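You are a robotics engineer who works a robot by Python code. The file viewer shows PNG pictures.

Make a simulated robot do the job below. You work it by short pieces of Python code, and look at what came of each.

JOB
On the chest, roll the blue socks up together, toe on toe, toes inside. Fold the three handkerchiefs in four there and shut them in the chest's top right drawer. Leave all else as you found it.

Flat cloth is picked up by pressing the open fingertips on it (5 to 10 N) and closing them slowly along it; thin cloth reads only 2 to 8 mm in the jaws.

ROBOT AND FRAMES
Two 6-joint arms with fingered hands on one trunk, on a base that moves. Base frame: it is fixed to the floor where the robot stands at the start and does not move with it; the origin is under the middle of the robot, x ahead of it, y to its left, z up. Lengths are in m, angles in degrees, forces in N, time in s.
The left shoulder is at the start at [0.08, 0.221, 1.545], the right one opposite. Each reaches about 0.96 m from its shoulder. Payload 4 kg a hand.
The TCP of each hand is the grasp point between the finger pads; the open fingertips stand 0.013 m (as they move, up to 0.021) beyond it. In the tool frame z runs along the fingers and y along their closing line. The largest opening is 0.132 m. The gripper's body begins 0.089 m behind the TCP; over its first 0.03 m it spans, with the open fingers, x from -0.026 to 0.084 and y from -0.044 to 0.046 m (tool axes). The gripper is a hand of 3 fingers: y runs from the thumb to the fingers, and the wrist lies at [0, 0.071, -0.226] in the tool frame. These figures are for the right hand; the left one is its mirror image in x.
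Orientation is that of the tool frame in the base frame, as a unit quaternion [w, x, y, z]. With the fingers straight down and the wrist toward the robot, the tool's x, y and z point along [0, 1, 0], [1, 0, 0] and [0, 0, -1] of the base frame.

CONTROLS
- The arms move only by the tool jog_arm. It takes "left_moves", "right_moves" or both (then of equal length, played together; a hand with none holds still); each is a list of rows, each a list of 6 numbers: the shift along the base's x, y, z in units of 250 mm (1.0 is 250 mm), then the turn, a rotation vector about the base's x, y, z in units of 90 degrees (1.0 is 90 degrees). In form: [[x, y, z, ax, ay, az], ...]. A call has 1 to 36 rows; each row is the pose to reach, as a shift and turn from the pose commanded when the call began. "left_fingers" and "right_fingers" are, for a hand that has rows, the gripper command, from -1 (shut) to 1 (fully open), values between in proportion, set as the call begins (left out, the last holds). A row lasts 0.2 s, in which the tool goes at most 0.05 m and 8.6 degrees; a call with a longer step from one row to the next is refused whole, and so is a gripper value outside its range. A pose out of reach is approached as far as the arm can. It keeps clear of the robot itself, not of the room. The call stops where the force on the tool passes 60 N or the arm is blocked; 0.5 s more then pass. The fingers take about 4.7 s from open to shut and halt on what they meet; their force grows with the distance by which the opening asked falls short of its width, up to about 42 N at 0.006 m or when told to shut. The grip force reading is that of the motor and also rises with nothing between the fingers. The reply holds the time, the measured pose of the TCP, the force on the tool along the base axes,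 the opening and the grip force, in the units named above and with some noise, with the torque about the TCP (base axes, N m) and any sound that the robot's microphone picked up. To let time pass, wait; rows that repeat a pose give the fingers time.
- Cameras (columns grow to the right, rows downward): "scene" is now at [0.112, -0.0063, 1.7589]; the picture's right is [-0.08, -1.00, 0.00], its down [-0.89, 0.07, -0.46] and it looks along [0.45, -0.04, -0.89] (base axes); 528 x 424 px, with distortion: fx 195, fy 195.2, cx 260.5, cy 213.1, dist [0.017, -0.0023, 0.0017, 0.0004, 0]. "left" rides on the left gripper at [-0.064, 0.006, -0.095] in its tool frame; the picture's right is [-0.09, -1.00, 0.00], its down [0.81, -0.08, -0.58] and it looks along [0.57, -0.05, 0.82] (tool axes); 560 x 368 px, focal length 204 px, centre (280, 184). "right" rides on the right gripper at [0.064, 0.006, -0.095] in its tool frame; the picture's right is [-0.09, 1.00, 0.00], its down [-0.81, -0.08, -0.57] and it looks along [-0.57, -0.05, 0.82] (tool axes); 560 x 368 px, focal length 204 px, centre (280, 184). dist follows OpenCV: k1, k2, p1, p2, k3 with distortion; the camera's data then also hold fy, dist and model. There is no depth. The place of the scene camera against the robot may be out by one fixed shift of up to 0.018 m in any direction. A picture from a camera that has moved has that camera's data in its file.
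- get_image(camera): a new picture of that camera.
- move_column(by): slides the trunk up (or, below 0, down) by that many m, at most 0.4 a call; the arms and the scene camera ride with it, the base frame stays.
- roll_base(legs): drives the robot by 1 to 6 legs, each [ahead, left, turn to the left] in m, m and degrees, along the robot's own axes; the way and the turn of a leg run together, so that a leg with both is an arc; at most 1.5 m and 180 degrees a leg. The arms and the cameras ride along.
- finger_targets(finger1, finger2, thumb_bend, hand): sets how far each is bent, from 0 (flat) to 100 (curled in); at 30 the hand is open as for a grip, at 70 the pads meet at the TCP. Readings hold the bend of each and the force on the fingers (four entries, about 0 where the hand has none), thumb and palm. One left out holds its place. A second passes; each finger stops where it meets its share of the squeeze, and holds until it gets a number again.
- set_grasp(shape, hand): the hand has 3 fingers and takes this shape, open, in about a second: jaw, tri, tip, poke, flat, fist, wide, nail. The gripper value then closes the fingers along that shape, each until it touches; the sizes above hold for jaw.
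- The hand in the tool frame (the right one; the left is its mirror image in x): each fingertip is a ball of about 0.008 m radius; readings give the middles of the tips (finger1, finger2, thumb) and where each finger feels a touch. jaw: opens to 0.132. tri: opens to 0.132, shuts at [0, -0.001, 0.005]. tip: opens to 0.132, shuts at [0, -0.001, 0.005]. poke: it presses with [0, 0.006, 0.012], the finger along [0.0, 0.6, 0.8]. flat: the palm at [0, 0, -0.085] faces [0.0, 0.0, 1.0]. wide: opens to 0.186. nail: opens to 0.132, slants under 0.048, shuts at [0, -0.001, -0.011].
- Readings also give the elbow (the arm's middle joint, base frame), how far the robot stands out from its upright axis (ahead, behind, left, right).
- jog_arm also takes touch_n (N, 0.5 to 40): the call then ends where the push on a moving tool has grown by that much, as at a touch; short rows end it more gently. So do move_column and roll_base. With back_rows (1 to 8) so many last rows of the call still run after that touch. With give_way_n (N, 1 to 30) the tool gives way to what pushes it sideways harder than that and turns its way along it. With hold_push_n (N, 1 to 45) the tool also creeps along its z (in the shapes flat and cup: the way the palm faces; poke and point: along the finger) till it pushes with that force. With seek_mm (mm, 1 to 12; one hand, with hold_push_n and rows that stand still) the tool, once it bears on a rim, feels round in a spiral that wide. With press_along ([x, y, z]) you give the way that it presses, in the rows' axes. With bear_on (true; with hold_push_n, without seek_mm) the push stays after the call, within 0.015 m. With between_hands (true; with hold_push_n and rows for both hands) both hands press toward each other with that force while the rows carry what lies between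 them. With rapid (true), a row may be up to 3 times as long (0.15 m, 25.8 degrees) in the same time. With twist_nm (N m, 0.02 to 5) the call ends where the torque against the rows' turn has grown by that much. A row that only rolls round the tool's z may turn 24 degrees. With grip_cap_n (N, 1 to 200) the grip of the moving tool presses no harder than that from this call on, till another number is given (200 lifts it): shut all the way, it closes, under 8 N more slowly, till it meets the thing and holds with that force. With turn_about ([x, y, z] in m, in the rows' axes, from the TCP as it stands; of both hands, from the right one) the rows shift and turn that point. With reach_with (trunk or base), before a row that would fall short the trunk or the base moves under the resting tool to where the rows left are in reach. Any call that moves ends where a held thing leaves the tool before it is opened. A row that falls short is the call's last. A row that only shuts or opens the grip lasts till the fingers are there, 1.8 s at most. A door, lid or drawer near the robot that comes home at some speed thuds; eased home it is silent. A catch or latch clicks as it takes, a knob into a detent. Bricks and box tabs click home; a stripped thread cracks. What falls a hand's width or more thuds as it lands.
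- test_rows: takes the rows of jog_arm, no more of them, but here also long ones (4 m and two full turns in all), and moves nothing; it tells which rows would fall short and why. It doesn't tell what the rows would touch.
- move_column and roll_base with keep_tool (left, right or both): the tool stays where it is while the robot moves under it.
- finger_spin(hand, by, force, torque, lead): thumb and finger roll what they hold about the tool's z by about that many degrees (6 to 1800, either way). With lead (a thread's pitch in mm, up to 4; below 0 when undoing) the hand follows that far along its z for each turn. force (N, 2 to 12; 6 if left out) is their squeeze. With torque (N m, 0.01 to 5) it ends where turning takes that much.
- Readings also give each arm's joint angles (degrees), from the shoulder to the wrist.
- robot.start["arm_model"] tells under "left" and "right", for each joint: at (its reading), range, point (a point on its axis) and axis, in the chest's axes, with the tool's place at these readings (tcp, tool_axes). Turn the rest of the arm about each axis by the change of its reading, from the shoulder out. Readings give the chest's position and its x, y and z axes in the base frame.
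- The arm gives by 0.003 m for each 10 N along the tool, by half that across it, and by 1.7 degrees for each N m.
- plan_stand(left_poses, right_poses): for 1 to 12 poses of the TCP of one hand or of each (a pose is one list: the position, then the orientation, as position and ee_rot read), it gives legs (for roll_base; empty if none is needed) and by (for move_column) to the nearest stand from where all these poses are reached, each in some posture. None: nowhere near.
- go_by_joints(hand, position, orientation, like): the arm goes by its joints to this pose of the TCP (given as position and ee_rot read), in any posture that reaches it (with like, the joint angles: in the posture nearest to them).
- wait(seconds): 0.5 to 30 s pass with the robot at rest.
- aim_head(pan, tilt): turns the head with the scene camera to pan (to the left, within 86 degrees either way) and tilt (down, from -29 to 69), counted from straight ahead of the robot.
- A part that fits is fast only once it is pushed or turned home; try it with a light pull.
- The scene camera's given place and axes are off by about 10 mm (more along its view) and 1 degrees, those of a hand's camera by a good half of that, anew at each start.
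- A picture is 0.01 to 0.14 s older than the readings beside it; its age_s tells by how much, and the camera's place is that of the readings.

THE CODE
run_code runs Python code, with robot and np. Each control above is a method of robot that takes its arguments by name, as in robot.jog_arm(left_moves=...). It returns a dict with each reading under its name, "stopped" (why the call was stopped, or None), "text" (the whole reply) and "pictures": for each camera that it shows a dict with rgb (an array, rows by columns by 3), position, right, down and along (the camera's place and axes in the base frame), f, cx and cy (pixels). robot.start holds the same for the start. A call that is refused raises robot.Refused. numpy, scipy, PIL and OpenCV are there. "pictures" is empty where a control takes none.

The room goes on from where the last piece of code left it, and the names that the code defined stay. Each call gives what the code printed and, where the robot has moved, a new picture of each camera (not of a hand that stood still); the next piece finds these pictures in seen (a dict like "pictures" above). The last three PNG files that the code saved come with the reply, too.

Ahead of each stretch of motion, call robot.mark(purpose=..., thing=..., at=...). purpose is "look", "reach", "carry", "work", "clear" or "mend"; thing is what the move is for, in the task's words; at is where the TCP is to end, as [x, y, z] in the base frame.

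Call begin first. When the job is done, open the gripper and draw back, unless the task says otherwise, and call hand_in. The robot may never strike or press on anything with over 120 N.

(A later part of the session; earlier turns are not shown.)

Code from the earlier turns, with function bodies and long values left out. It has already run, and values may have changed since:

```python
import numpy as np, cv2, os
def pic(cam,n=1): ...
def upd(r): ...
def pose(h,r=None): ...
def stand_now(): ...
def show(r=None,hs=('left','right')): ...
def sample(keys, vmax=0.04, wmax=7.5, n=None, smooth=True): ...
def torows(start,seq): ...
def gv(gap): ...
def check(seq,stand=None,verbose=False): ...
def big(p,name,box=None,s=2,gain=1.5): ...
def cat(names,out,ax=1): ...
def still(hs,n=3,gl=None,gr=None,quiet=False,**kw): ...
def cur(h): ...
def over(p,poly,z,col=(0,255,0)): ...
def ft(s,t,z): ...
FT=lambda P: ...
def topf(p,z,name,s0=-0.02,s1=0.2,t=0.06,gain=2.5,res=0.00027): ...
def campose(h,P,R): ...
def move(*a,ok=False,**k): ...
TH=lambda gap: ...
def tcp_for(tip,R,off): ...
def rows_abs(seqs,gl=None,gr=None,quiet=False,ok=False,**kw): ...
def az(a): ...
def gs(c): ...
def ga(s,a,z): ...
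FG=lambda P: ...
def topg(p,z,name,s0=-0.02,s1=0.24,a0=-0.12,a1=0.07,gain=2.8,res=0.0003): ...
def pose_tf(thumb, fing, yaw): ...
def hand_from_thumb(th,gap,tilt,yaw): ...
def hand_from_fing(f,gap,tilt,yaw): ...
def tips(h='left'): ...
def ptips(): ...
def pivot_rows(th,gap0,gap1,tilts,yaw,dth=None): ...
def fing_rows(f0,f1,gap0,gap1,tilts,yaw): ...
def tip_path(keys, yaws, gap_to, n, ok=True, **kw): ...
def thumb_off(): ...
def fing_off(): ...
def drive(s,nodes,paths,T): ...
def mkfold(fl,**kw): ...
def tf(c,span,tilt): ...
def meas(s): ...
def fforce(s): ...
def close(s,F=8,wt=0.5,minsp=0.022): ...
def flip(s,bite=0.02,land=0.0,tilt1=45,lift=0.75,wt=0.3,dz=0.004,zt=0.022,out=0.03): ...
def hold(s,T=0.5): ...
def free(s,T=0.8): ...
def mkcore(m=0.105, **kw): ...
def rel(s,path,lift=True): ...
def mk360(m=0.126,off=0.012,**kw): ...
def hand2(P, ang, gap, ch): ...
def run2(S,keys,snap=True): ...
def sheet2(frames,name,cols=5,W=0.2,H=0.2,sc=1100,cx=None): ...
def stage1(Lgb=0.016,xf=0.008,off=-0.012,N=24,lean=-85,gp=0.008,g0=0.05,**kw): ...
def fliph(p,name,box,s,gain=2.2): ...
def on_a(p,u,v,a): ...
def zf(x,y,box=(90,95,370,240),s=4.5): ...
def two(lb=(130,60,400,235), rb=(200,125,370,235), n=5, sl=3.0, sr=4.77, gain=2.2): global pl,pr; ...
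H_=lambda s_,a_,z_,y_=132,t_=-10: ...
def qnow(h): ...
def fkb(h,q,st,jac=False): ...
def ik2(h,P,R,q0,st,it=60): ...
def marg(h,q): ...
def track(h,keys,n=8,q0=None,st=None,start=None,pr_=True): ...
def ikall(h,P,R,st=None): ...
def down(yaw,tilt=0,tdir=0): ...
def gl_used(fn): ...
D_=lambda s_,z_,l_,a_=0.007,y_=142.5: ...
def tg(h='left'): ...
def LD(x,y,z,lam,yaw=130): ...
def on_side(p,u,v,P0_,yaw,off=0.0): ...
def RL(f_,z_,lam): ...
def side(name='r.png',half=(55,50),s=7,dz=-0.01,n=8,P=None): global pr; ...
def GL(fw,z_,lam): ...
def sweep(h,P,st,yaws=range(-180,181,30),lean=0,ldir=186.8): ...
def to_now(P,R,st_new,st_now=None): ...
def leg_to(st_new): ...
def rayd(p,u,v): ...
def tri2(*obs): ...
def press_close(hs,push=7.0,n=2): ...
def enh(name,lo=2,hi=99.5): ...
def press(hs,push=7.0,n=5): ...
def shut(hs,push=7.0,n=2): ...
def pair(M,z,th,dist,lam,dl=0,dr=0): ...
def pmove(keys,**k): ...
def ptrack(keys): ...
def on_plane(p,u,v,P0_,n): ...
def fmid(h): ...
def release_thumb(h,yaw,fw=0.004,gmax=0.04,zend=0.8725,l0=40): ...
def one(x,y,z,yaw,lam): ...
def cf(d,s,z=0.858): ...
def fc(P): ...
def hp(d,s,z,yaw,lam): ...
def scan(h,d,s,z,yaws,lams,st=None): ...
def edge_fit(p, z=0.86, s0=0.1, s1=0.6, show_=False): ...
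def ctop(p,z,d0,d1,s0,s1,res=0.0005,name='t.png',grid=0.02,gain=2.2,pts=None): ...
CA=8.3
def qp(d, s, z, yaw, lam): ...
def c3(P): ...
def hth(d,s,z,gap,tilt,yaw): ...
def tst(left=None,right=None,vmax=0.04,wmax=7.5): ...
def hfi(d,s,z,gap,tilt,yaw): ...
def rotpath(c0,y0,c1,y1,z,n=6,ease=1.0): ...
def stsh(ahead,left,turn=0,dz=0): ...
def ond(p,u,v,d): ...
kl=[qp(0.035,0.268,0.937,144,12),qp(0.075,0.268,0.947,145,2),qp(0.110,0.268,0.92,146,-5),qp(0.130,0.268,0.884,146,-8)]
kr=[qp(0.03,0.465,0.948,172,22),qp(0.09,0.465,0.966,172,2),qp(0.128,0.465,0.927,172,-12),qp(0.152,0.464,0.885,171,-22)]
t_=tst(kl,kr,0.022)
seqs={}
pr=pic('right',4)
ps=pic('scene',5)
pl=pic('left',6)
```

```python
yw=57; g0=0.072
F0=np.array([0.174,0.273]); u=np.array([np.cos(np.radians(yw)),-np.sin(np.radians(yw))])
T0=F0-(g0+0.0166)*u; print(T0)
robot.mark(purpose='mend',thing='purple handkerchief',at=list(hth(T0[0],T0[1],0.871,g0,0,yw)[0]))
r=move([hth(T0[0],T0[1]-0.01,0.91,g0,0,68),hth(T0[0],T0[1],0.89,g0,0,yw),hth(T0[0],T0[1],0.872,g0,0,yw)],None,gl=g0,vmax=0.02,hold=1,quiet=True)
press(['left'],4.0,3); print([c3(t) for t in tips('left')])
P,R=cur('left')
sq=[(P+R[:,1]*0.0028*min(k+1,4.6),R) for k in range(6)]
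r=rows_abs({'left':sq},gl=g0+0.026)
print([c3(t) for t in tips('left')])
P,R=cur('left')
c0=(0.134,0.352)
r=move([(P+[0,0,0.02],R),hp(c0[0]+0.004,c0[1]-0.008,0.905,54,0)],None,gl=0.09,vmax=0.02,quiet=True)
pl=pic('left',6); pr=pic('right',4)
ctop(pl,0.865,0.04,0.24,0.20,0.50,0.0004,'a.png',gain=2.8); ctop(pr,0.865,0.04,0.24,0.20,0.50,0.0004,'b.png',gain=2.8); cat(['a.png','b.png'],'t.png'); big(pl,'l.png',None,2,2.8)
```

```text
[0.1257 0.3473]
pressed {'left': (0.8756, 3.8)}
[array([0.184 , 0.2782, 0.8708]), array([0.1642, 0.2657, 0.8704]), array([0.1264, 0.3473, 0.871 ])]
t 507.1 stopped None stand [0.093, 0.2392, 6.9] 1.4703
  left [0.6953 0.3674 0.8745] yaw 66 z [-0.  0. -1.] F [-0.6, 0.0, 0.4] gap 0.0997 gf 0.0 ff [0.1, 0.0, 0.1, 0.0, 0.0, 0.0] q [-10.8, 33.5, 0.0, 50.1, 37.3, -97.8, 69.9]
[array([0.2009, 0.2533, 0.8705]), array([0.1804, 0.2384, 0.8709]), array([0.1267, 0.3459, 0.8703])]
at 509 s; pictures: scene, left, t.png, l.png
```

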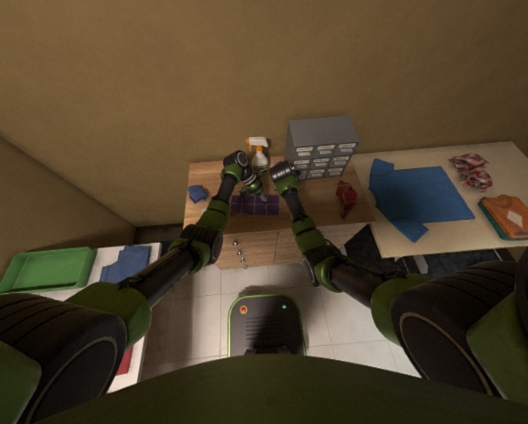

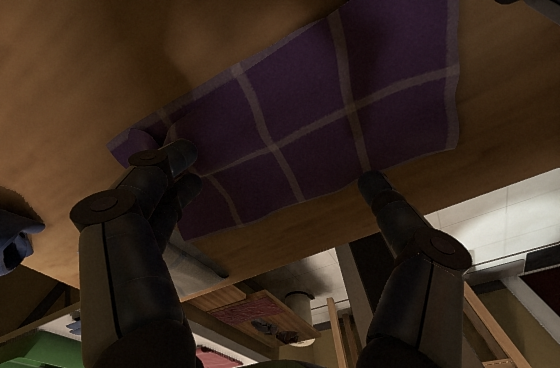

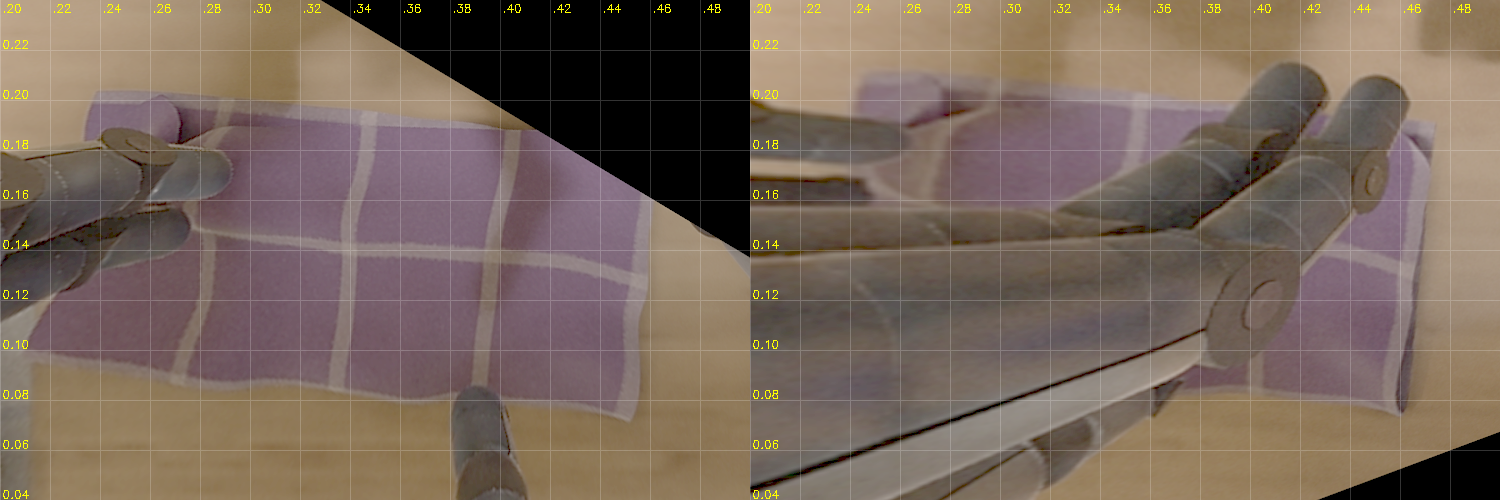

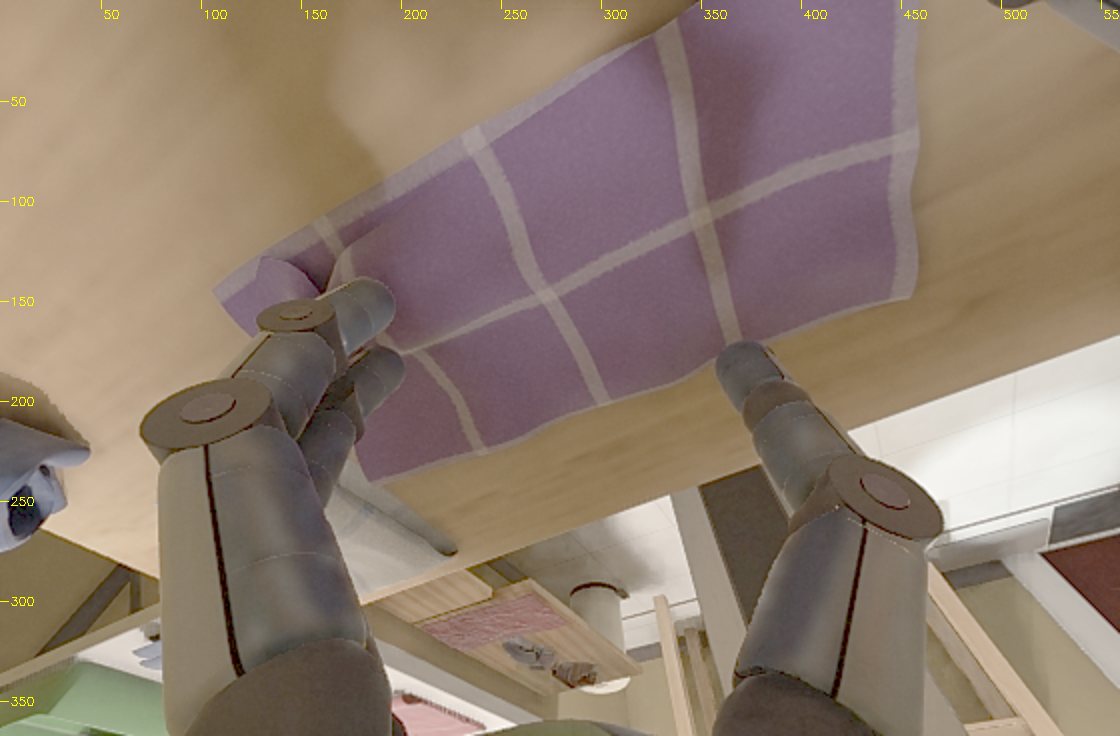

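```python
c0=(0.139,0.338); c1=(0.086,0.343)
kl=[hp(c0[0],c0[1],0.89,50,0),hp(c0[0],c0[1],0.876,49,0)]
kr=[hp(0.12,0.50,0.96,168,14),hp(0.03,0.52,0.965,168,26)]
rp=rotpath(c0,49,c1,143,0.875,6,1.3)
t_=tst(kl+rp); print(t_, tst(kl,kr))
if 'short' not in t_:
    robot.mark(purpose='reach',thing='purple handkerchief',at=list(kl[-1][0]))
    r=move(kl,kr,gl=0.09,gr=0.05,vmax=0.028,quiet=True)
    press(['left'],6.0,3)
    zc=cur('left')[0][2]; rp=rotpath(c0,49,c1,143,zc,6,1.3)
    robot.mark(purpose='work',thing='purple handkerchief',at=list(rp[-1][0]))
    r=move(rp,None,vmax=0.02,wmax=6.5)
    pr=pic('right',3); pl=pic('left',3)
    ctop(pl,0.864,-0.06,0.24,0.22,0.46,0.0004,'a.png',gain=2.8); ctop(pr,0.864,-0.06,0.24,0.22,0.46,0.0004,'b.png',gain=2.8); cat(['a.png','b.png'],'t.png')
    fliph(pr,'r.png',(150,130,430,330),4,2.8)
```

```text
every row is in reach every row is in reach
pressed {'left': (0.8743, 7.9)}
t 519.4 stopped None stand [0.093, 0.2392, 6.9] 1.4704
  left [0.6324 0.3136 0.8744] yaw 151 z [ 0.    0.01 -1.  ] F [1.2, 0.9, 8.0] gap 0.0969 gf 0.1 ff [0.0, 0.0, 0.0, 0.1, 0.1, 0.1] q [-23.3, 8.6, 0.0, 87.0, 9.4, -56.6, 164.8]
at 519 s; pictures: scene, right, left, t.png, r.png
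```

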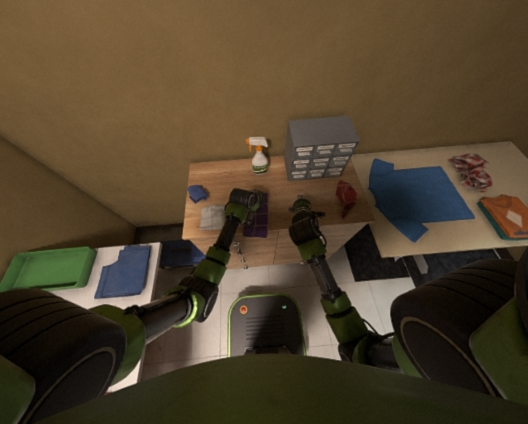

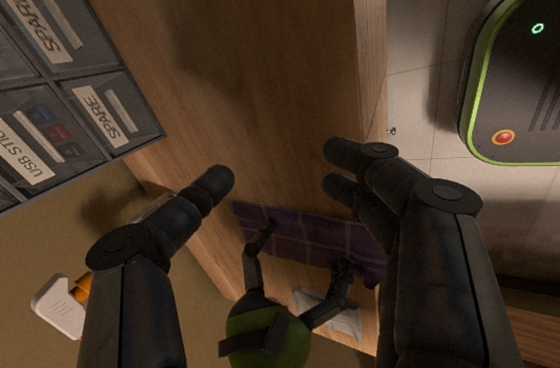

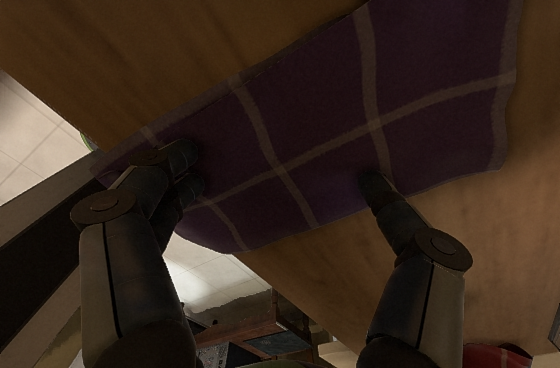

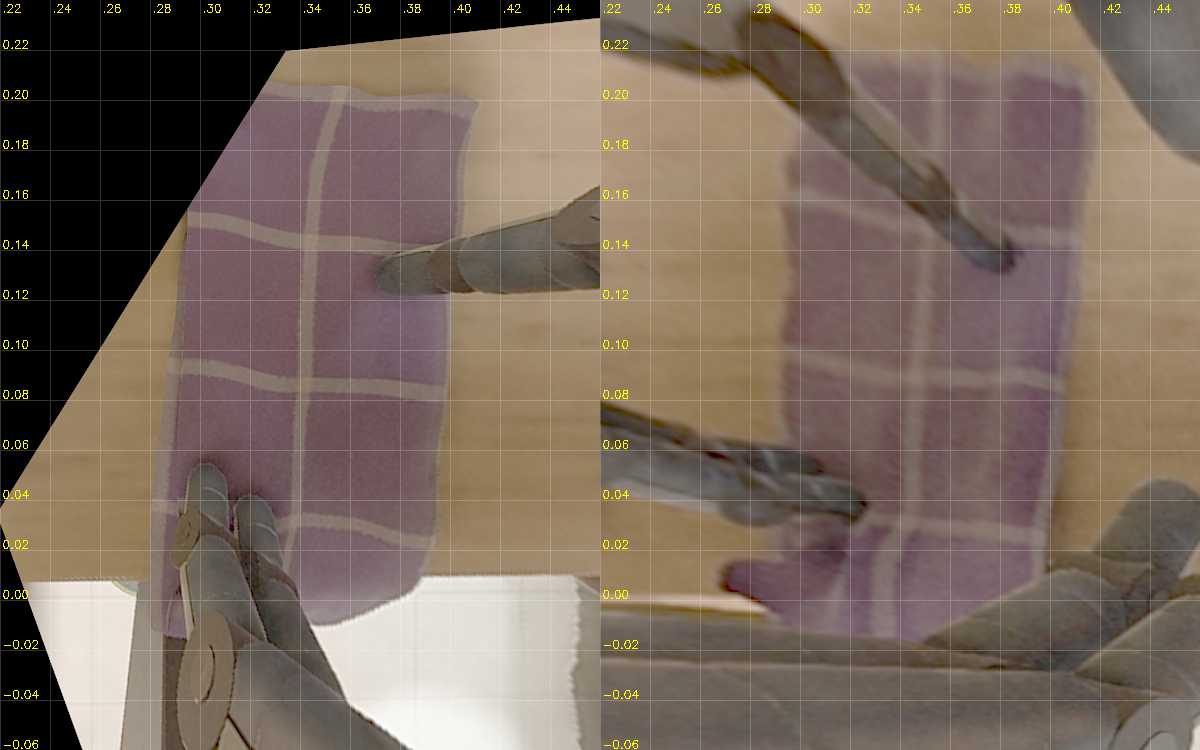

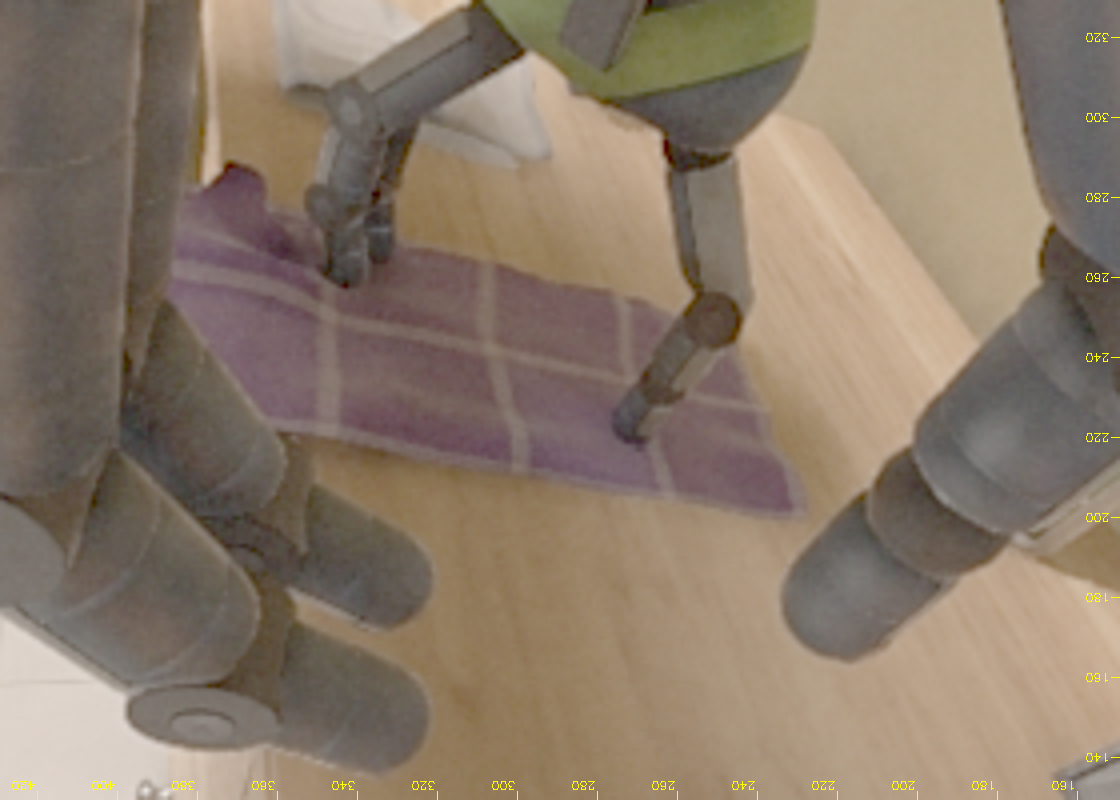

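```python
show()
p=pic('scene',3); big(p,'s0.png',None,2,1.6)
ctop(p,0.865,-0.08,0.36,0.0,0.92,0.0008,'s1.png',grid=0.04,gain=1.8)
```

```text
t 519.4 stopped None stand [0.093, 0.2392, 6.9] 1.4704
  left [0.6324 0.3136 0.8744] yaw 151 z [ 0.    0.01 -1.  ] F [1.2, 0.9, 8.0] gap 0.0969 gf 0.1 ff [0.0, 0.0, 0.0, 0.1, 0.1, 0.1] q [-23.3, 8.6, 0.0, 87.0, 9.4, -56.6, 164.8]
  right [0.601  0.1293 0.9649] yaw 176 z [ 0.43 -0.02 -0.9 ] F [0.2, 0.2, -0.2] gap 0.0504 gf 0.0 ff [0.0, 0.1, 0.0, 0.0, 0.0, 0.0] q [-17.4, -18.5, 0.0, 120.7, -36.5, -45.4, -140.2]
at 519 s; pictures: s0.png, s1.png
```

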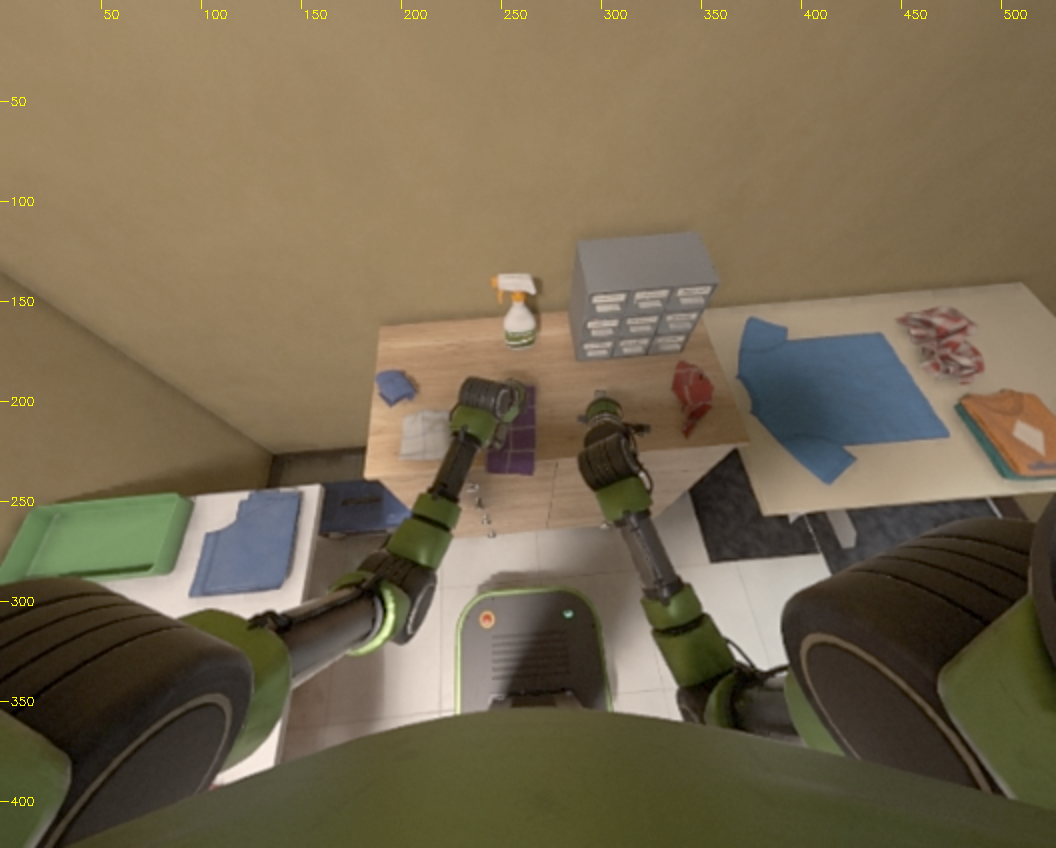

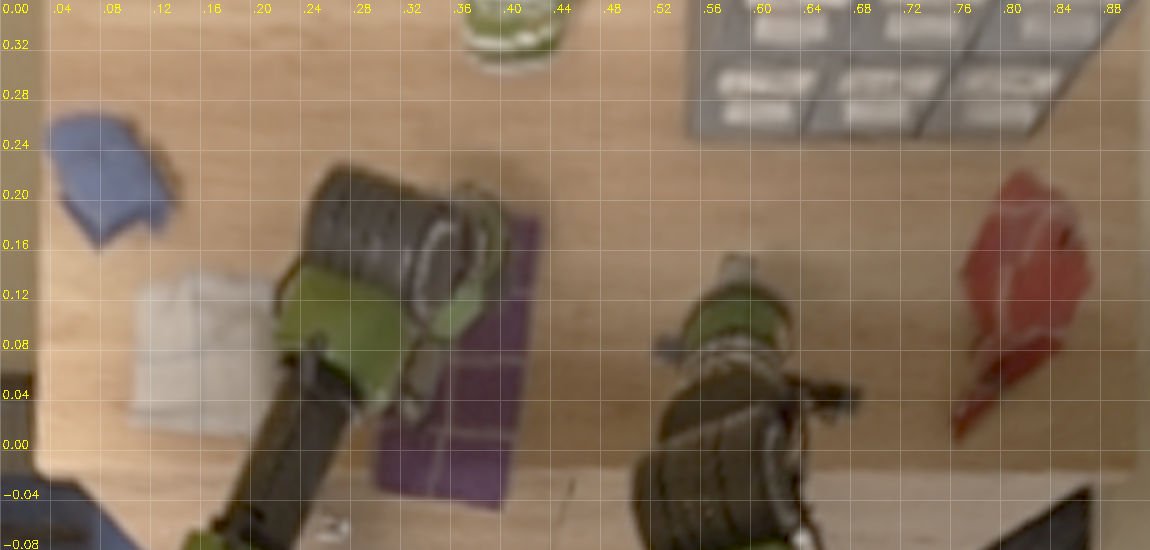

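```python
pl=pic('left',3); pr=pic('right',3)
big(pl,'l.png',None,2,2.0); big(pr,'r.png',None,2,2.0)
ctop(pr,0.864,-0.08,0.26,0.24,0.48,0.0005,'a.png',gain=2.2); ctop(pl,0.864,-0.08,0.26,0.24,0.48,0.0005,'b.png',gain=2.2); cat(['a.png','b.png'],'t.png')
```

```text
at 519 s; pictures: l.png, r.png, t.png
```

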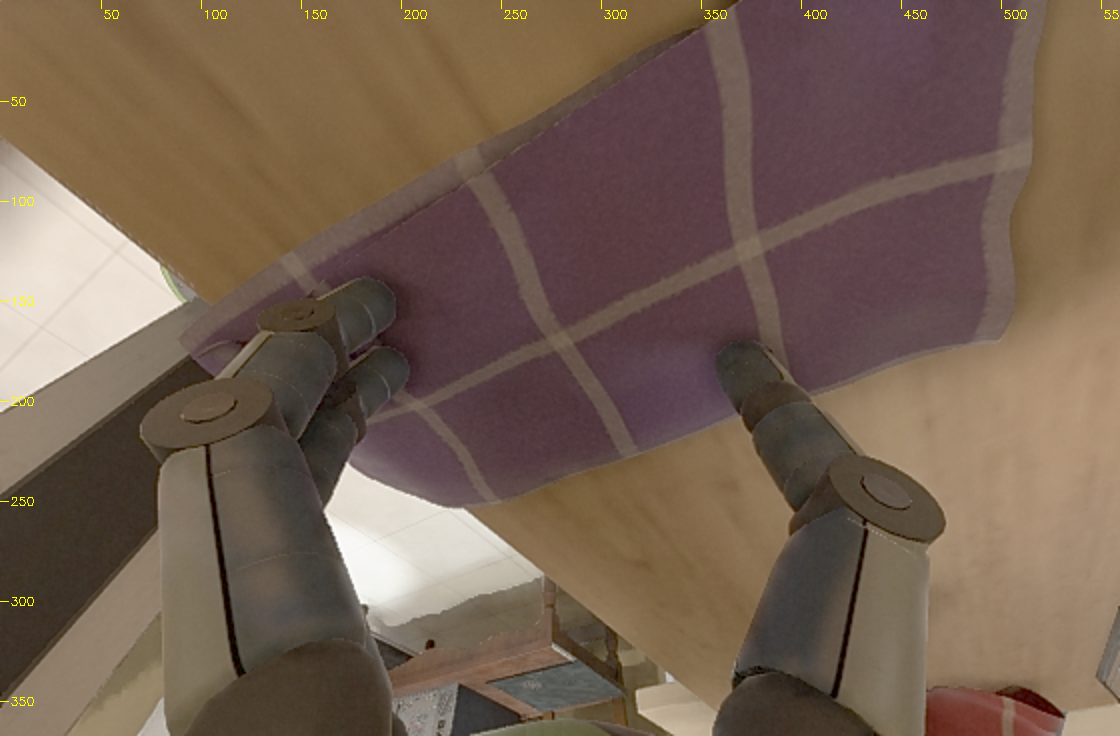

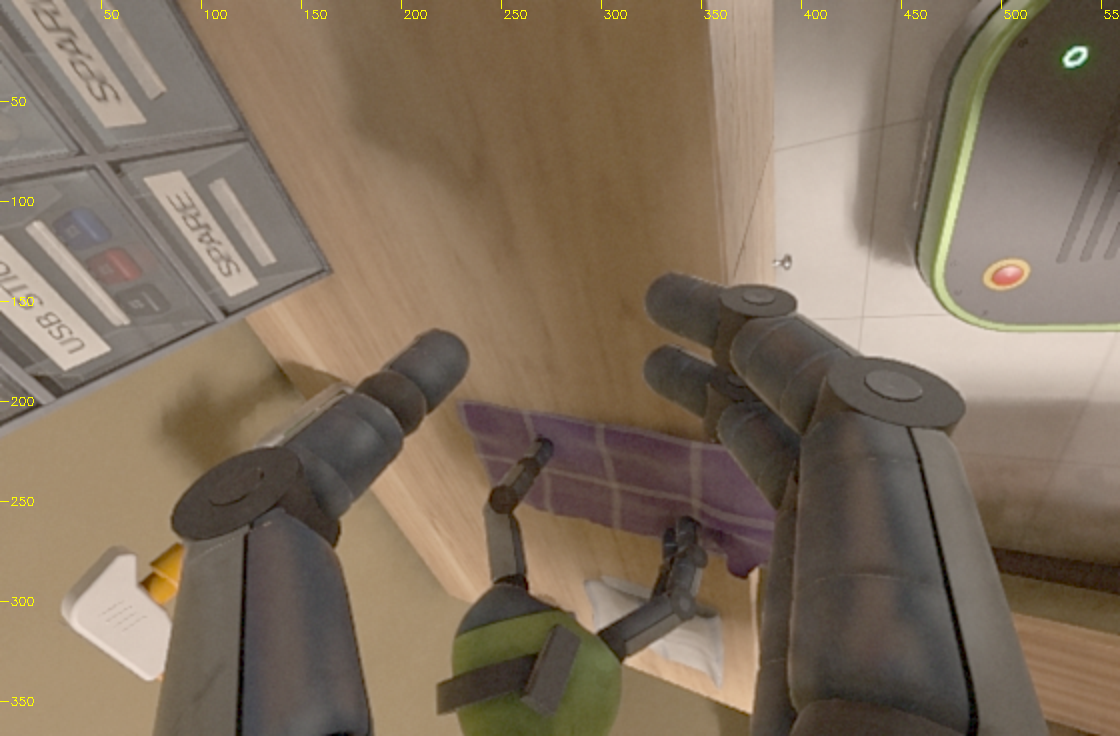

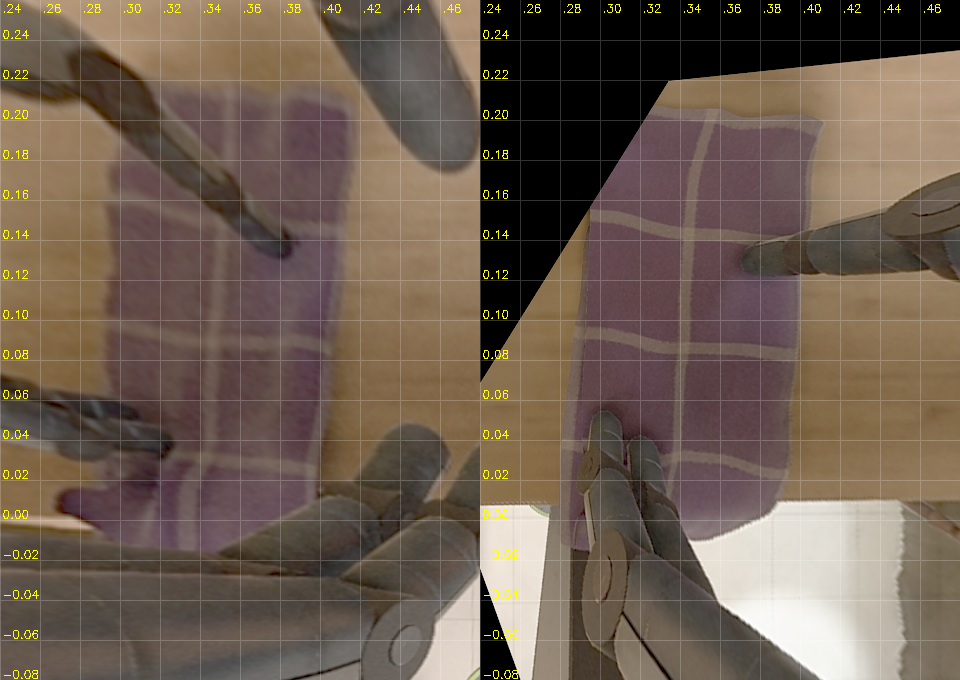

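```python
s_=0.335
L=[hp(0.088,0.335,0.915,141,0),hp(0.09,0.20,0.95,130,8),hp(0.08,0.13,0.955,122,12),hp(0.08,0.125,0.955,121,12)]
R_=[qp(0,0.50,0.95,170,34),qp(-0.04,0.44,0.90,174,54),qp(-0.045,s_+0.01,0.86,177,72),qp(-0.018,s_,0.857,177,76)]
print(tst(L,R_))
robot.mark(purpose='reach',thing='purple handkerchief (near end)',at=[float(v) for v in R_[-1][0]])
r=move(L,R_,gl=0.06,gr=0.05)
pr=pic('right',3); pl=pic('left',3)
fliph(pr,'r.png',(120,40,460,300),3,2.2); 
ctop(pl,0.864,-0.08,0.26,0.24,0.48,0.0005,'b.png',gain=2.2)
print([c3(t) for t in tips('right')])
```

```text
every row is in reach
t 522.5 stopped None stand [0.093, 0.2392, 6.9] 1.4703
  left [0.5936 0.5285 0.9521] yaw 129 z [ 0.14 -0.17 -0.98] F [-0.9, -0.3, -0.9] gap 0.0974 gf 0.1 ff [0.0, 0.1, 0.0, 0.0, 0.0, 0.0] q [15.1, 3.2, 0.0, 103.1, 49.3, -86.8, 113.4]
  right [0.5228 0.3047 0.8576] yaw -173 z [ 0.96  0.09 -0.25] F [0.8, 1.1, 0.1] gap 0.0504 gf 0.1 ff [0.0, 0.0, 0.0, 0.1, 0.0, 0.0] q [-64.4, -1.9, 0.0, 51.9, -124.9, -89.6, -44.6]
[array([-0.0266,  0.3477,  0.8242]), array([-0.0265,  0.3233,  0.8236]), array([-0.0104,  0.3363,  0.8898])]
at 523 s; pictures: scene, right, left, r.png, b.png
```

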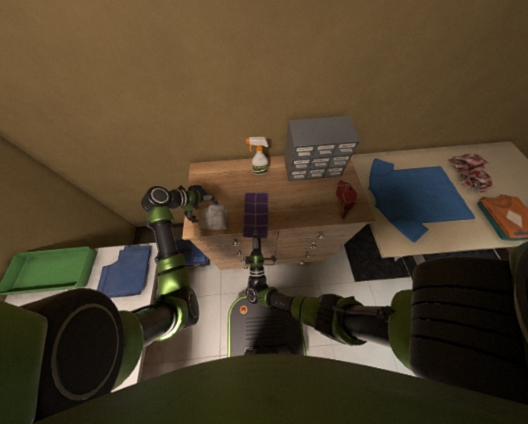

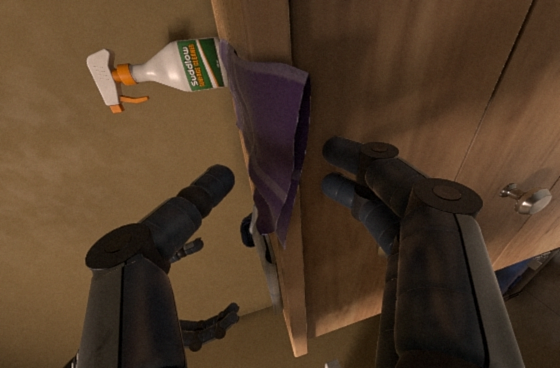

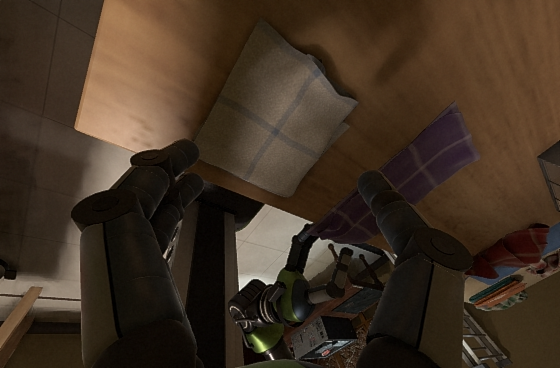

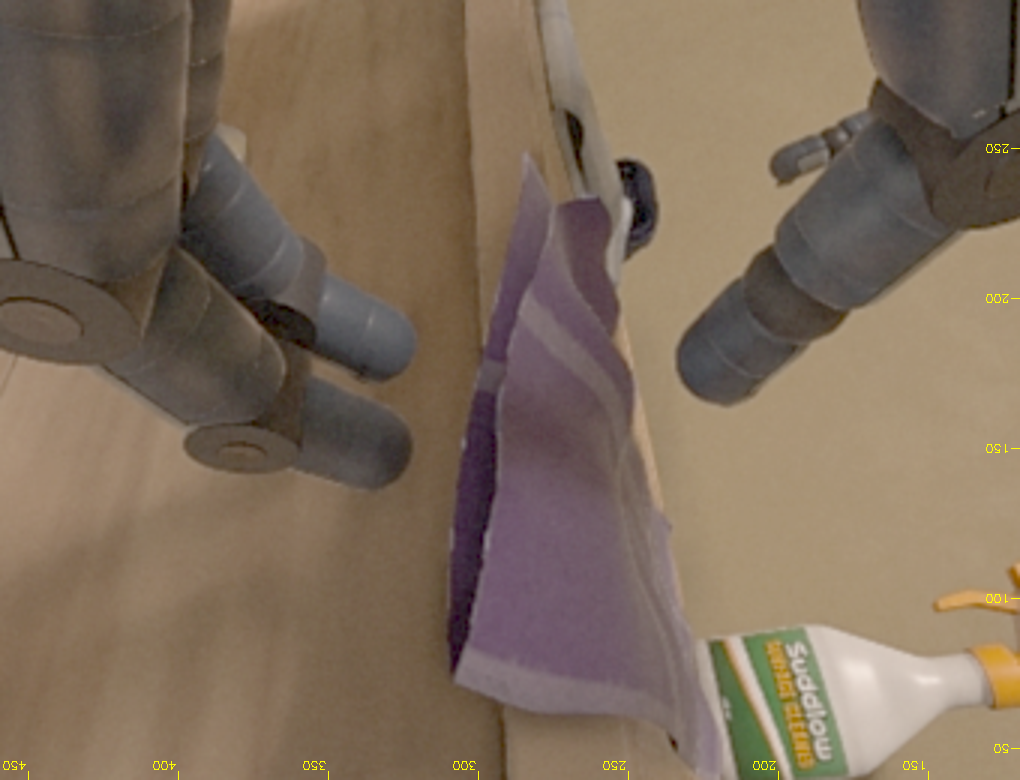

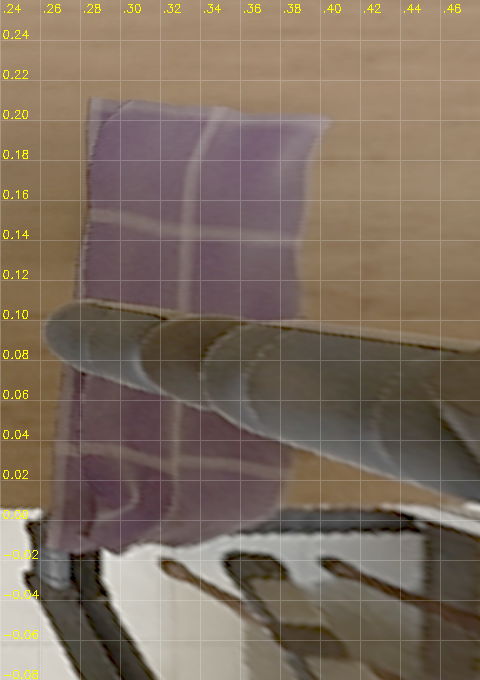

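```python
def ons(p,u,v,s):
    o=np.array(p['position']); r_=rayd(p,u,v); t=(s-fc(o)[1])/(-r_@az(CA+90)); return c3(o+t*r_)
def uf(x,y,box=(120,40,460,300),s=3): return box[2]-x/s-0.5, box[3]-y/s-0.5
for nm,(x,y),s in [('upper mid hem',(520,305),0.331),('lower mid hem',(485,372),0.331),('right corner',(455,680),0.39),('left lower corner',(527,153),0.277),('upper left',(600,200),0.285)]:
    print(nm,[ons(pr,*uf(x,y),s+e) for e in (-0.006,0,0.006)])
```

```text
upper mid hem [array([-0.0277,  0.325 ,  0.8558]), array([-0.0357,  0.331 ,  0.8575]), array([-0.0437,  0.337 ,  0.8592])]
lower mid hem [array([-0.0066,  0.325 ,  0.8418]), array([-0.0164,  0.331 ,  0.8448]), array([-0.0263,  0.337 ,  0.8477])]
right corner [array([-0.0039,  0.384 ,  0.8322]), array([-0.0756,  0.39  ,  0.859 ]), array([-0.1474,  0.396 ,  0.8859])]
left lower corner [array([-0.0166,  0.271 ,  0.8591]), array([-0.0216,  0.277 ,  0.8599]), array([-0.0267,  0.283 ,  0.8607])]
upper left [array([-0.0026,  0.279 ,  0.8742]), array([-0.0087,  0.285 ,  0.8743]), array([-0.0148,  0.291 ,  0.8743])]
at 523 s; pictures: none, as the robot has not moved
```

```python
dd=[-.010,-.006,-.006,-.0065,-.007,-.008,-.009,-.010,-.011,-.011,-.011]
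zz=np.interp(range(len(dd)),[0,8],[0.854,0.860])
seq=[qp(d,s_,z,177,76) for d,z in zip(dd,zz)]
robot.mark(purpose='reach',thing='purple handkerchief (near end)',at=[float(v) for v in seq[-1][0]])
r=rows_abs({'right':seq},gr=0.0)
pr=pic('right',3); fliph(pr,'r.png',(120,40,460,300),3,2.2)
print([c3(t) for t in tips('right')])
```

```text
t 525.9 stopped None stand [0.093, 0.2392, 6.9] 1.4704
  right [0.5292 0.3064 0.8621] yaw -174 z [ 0.97  0.09 -0.24] F [1.5, 0.7, 4.8] gap 0.0 gf 20.0 ff [0.0, 0.2, 0.1, 0.0, 0.1, 0.0] q [-63.1, -1.8, 0.0, 52.7, -125.7, -88.5, -44.6]
[array([-0.0121,  0.3468,  0.8594]), array([-0.0118,  0.323 ,  0.8583]), array([-0.0101,  0.3357,  0.8705])]
at 526 s; pictures: scene, right, r.png
```

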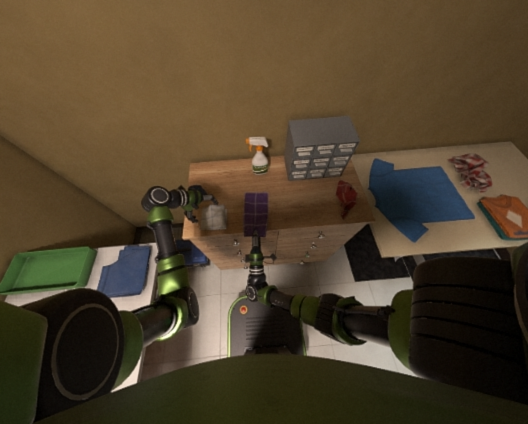

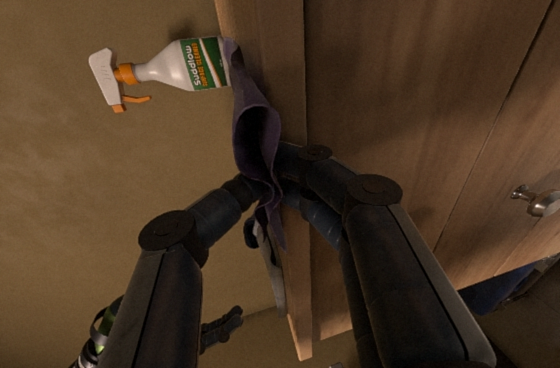

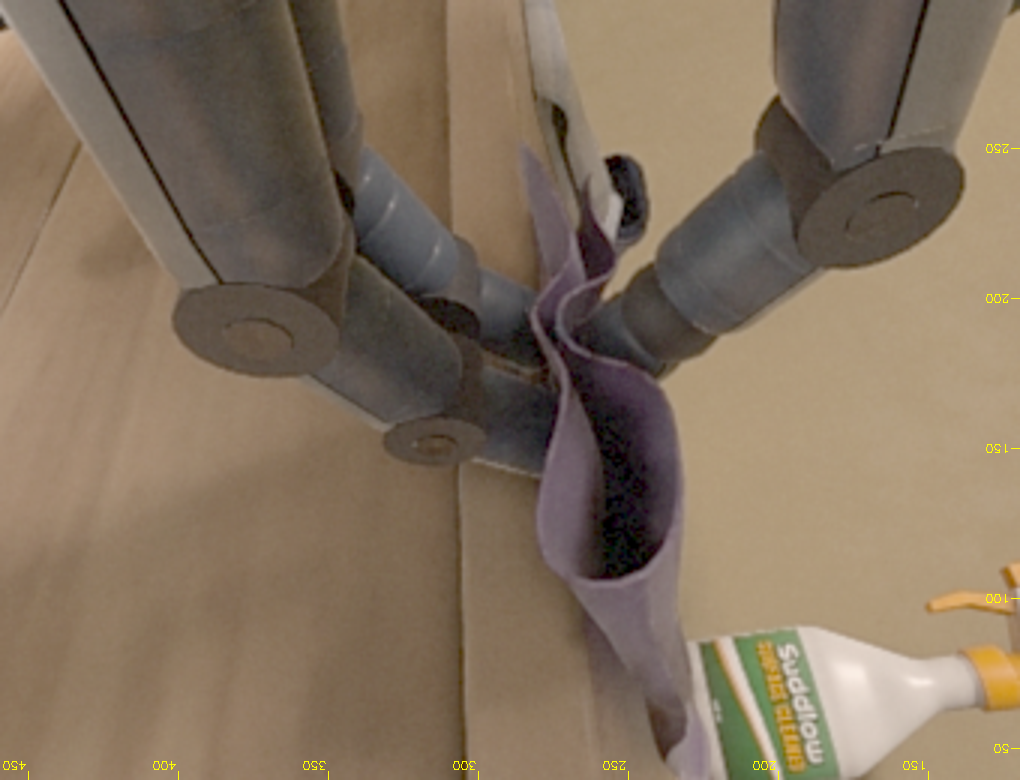

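```python
K=[qp(-0.013,0.335,0.88,177,68),qp(0.025,0.338,0.928,177,46),qp(0.105,0.343,0.962,176,10)]
print(tst(None,K))
robot.mark(purpose='work',thing='purple handkerchief (second fold)',at=[float(v) for v in qp(0.16,0.347,0.888,176,-28)[0]])
r=move(None,K)
pr=pic('right',3); pl=pic('left',3)
fliph(pr,'r.png',(80,20,500,340),2.5,2.2)
big(pl,'l.png',(280,40,560,300),3.5,2.2)
ctop(pl,0.864,-0.04,0.26,0.24,0.48,0.0005,'b.png',gain=2.2); ctop(pr,0.864,-0.04,0.26,0.24,0.48,0.0005,'a.png',gain=2.2); cat(['a.png','b.png'],'t.png')
```

```text
every row is in reach
t 530.9 stopped None stand [0.093, 0.2392, 6.9] 1.4703
  right [0.6488 0.3152 0.9665] yaw -176 z [ 0.17  0.02 -0.99] F [-0.4, -0.3, -0.2] gap 0.0 gf 19.9 ff [0.0, 0.0, 0.0, 0.1, 0.0, 0.0] q [-32.1, 9.2, 0.0, 99.1, -27.9, -66.8, -143.8]
at 531 s; pictures: scene, right, r.png, l.png, t.png
```

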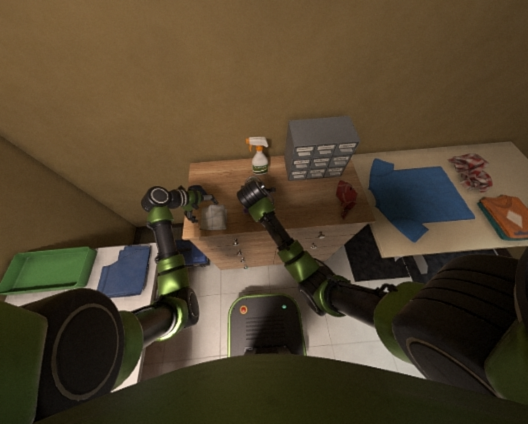

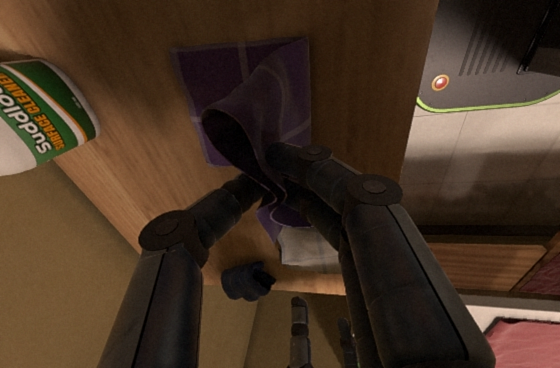

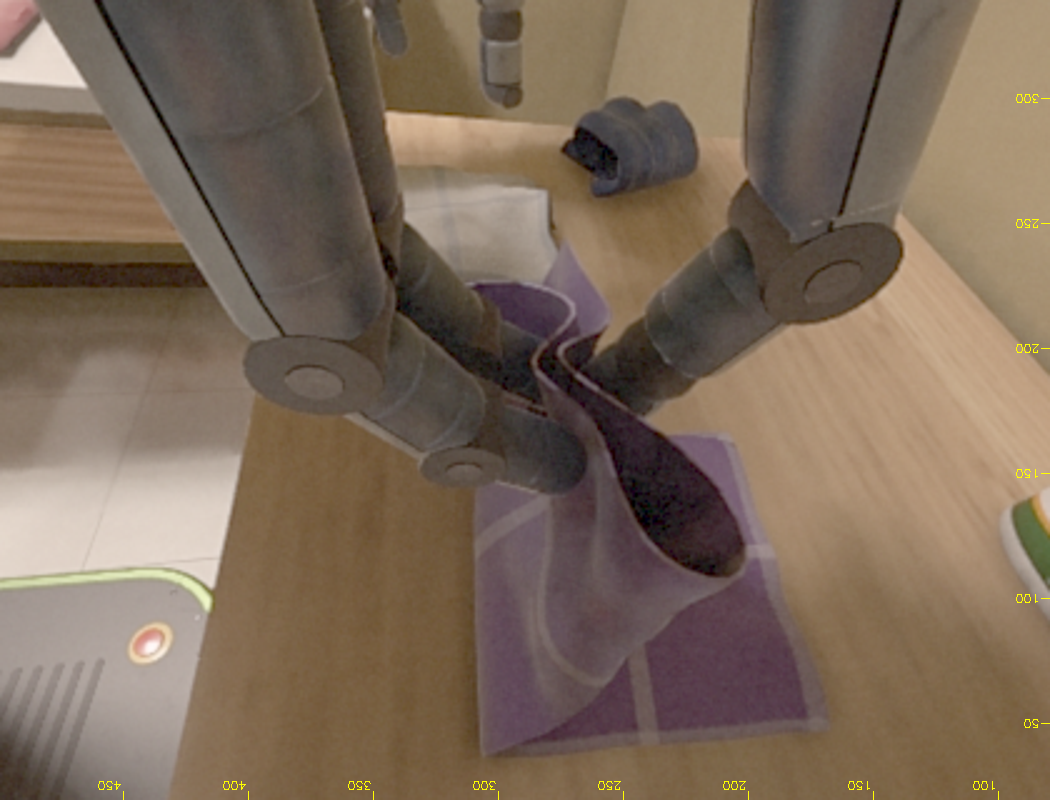

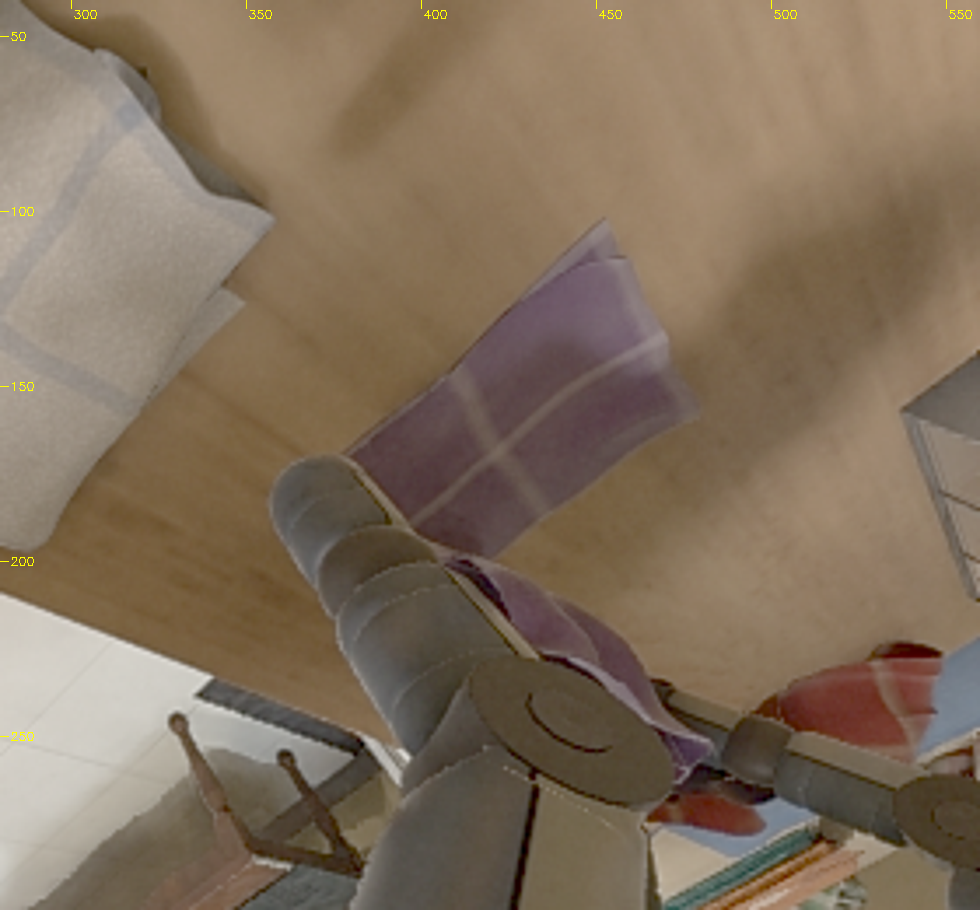

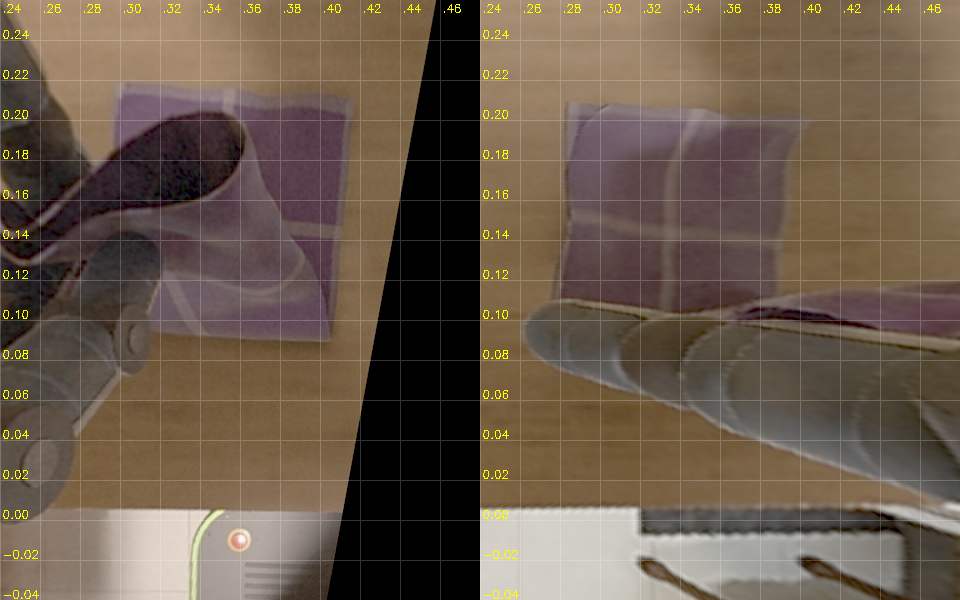

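```python
fold=0.087
K=[qp(fold+0.055,0.346,0.928,176,-12),qp(fold+0.076,0.348,0.888,176,-28)]
print(tst(None,K))
r=move(None,K)
pr=pic('right',3); pl=pic('left',3)
fliph(pr,'r.png',(80,0,500,320),2.5,2.2)
big(pl,'l.png',(280,40,560,300),3.5,2.2)
ctop(pl,0.866,0.02,0.26,0.24,0.48,0.0005,'b.png',gain=2.2); ctop(pr,0.866,0.02,0.26,0.24,0.48,0.0005,'a.png',gain=2.2); cat(['a.png','b.png'],'t.png')
print([c3(t) for t in tips('right')])
```

```text
every row is in reach
t 536.1 stopped None stand [0.093, 0.2392, 6.9] 1.4703
  right [0.7103 0.3185 0.8921] yaw -176 z [-0.47 -0.03 -0.88] F [-0.4, 0.2, 0.3] gap 0.0 gf 20.2 ff [0.0, 0.0, 0.0, 0.0, 0.0, 0.0] q [-20.8, 45.4, 0.0, 32.7, -4.9, -67.0, -155.2]
[array([0.1598, 0.3606, 0.8882]), array([0.1622, 0.3377, 0.8883]), array([0.1713, 0.3492, 0.8846])]
at 537 s; pictures: scene, right, r.png, l.png, t.png
```

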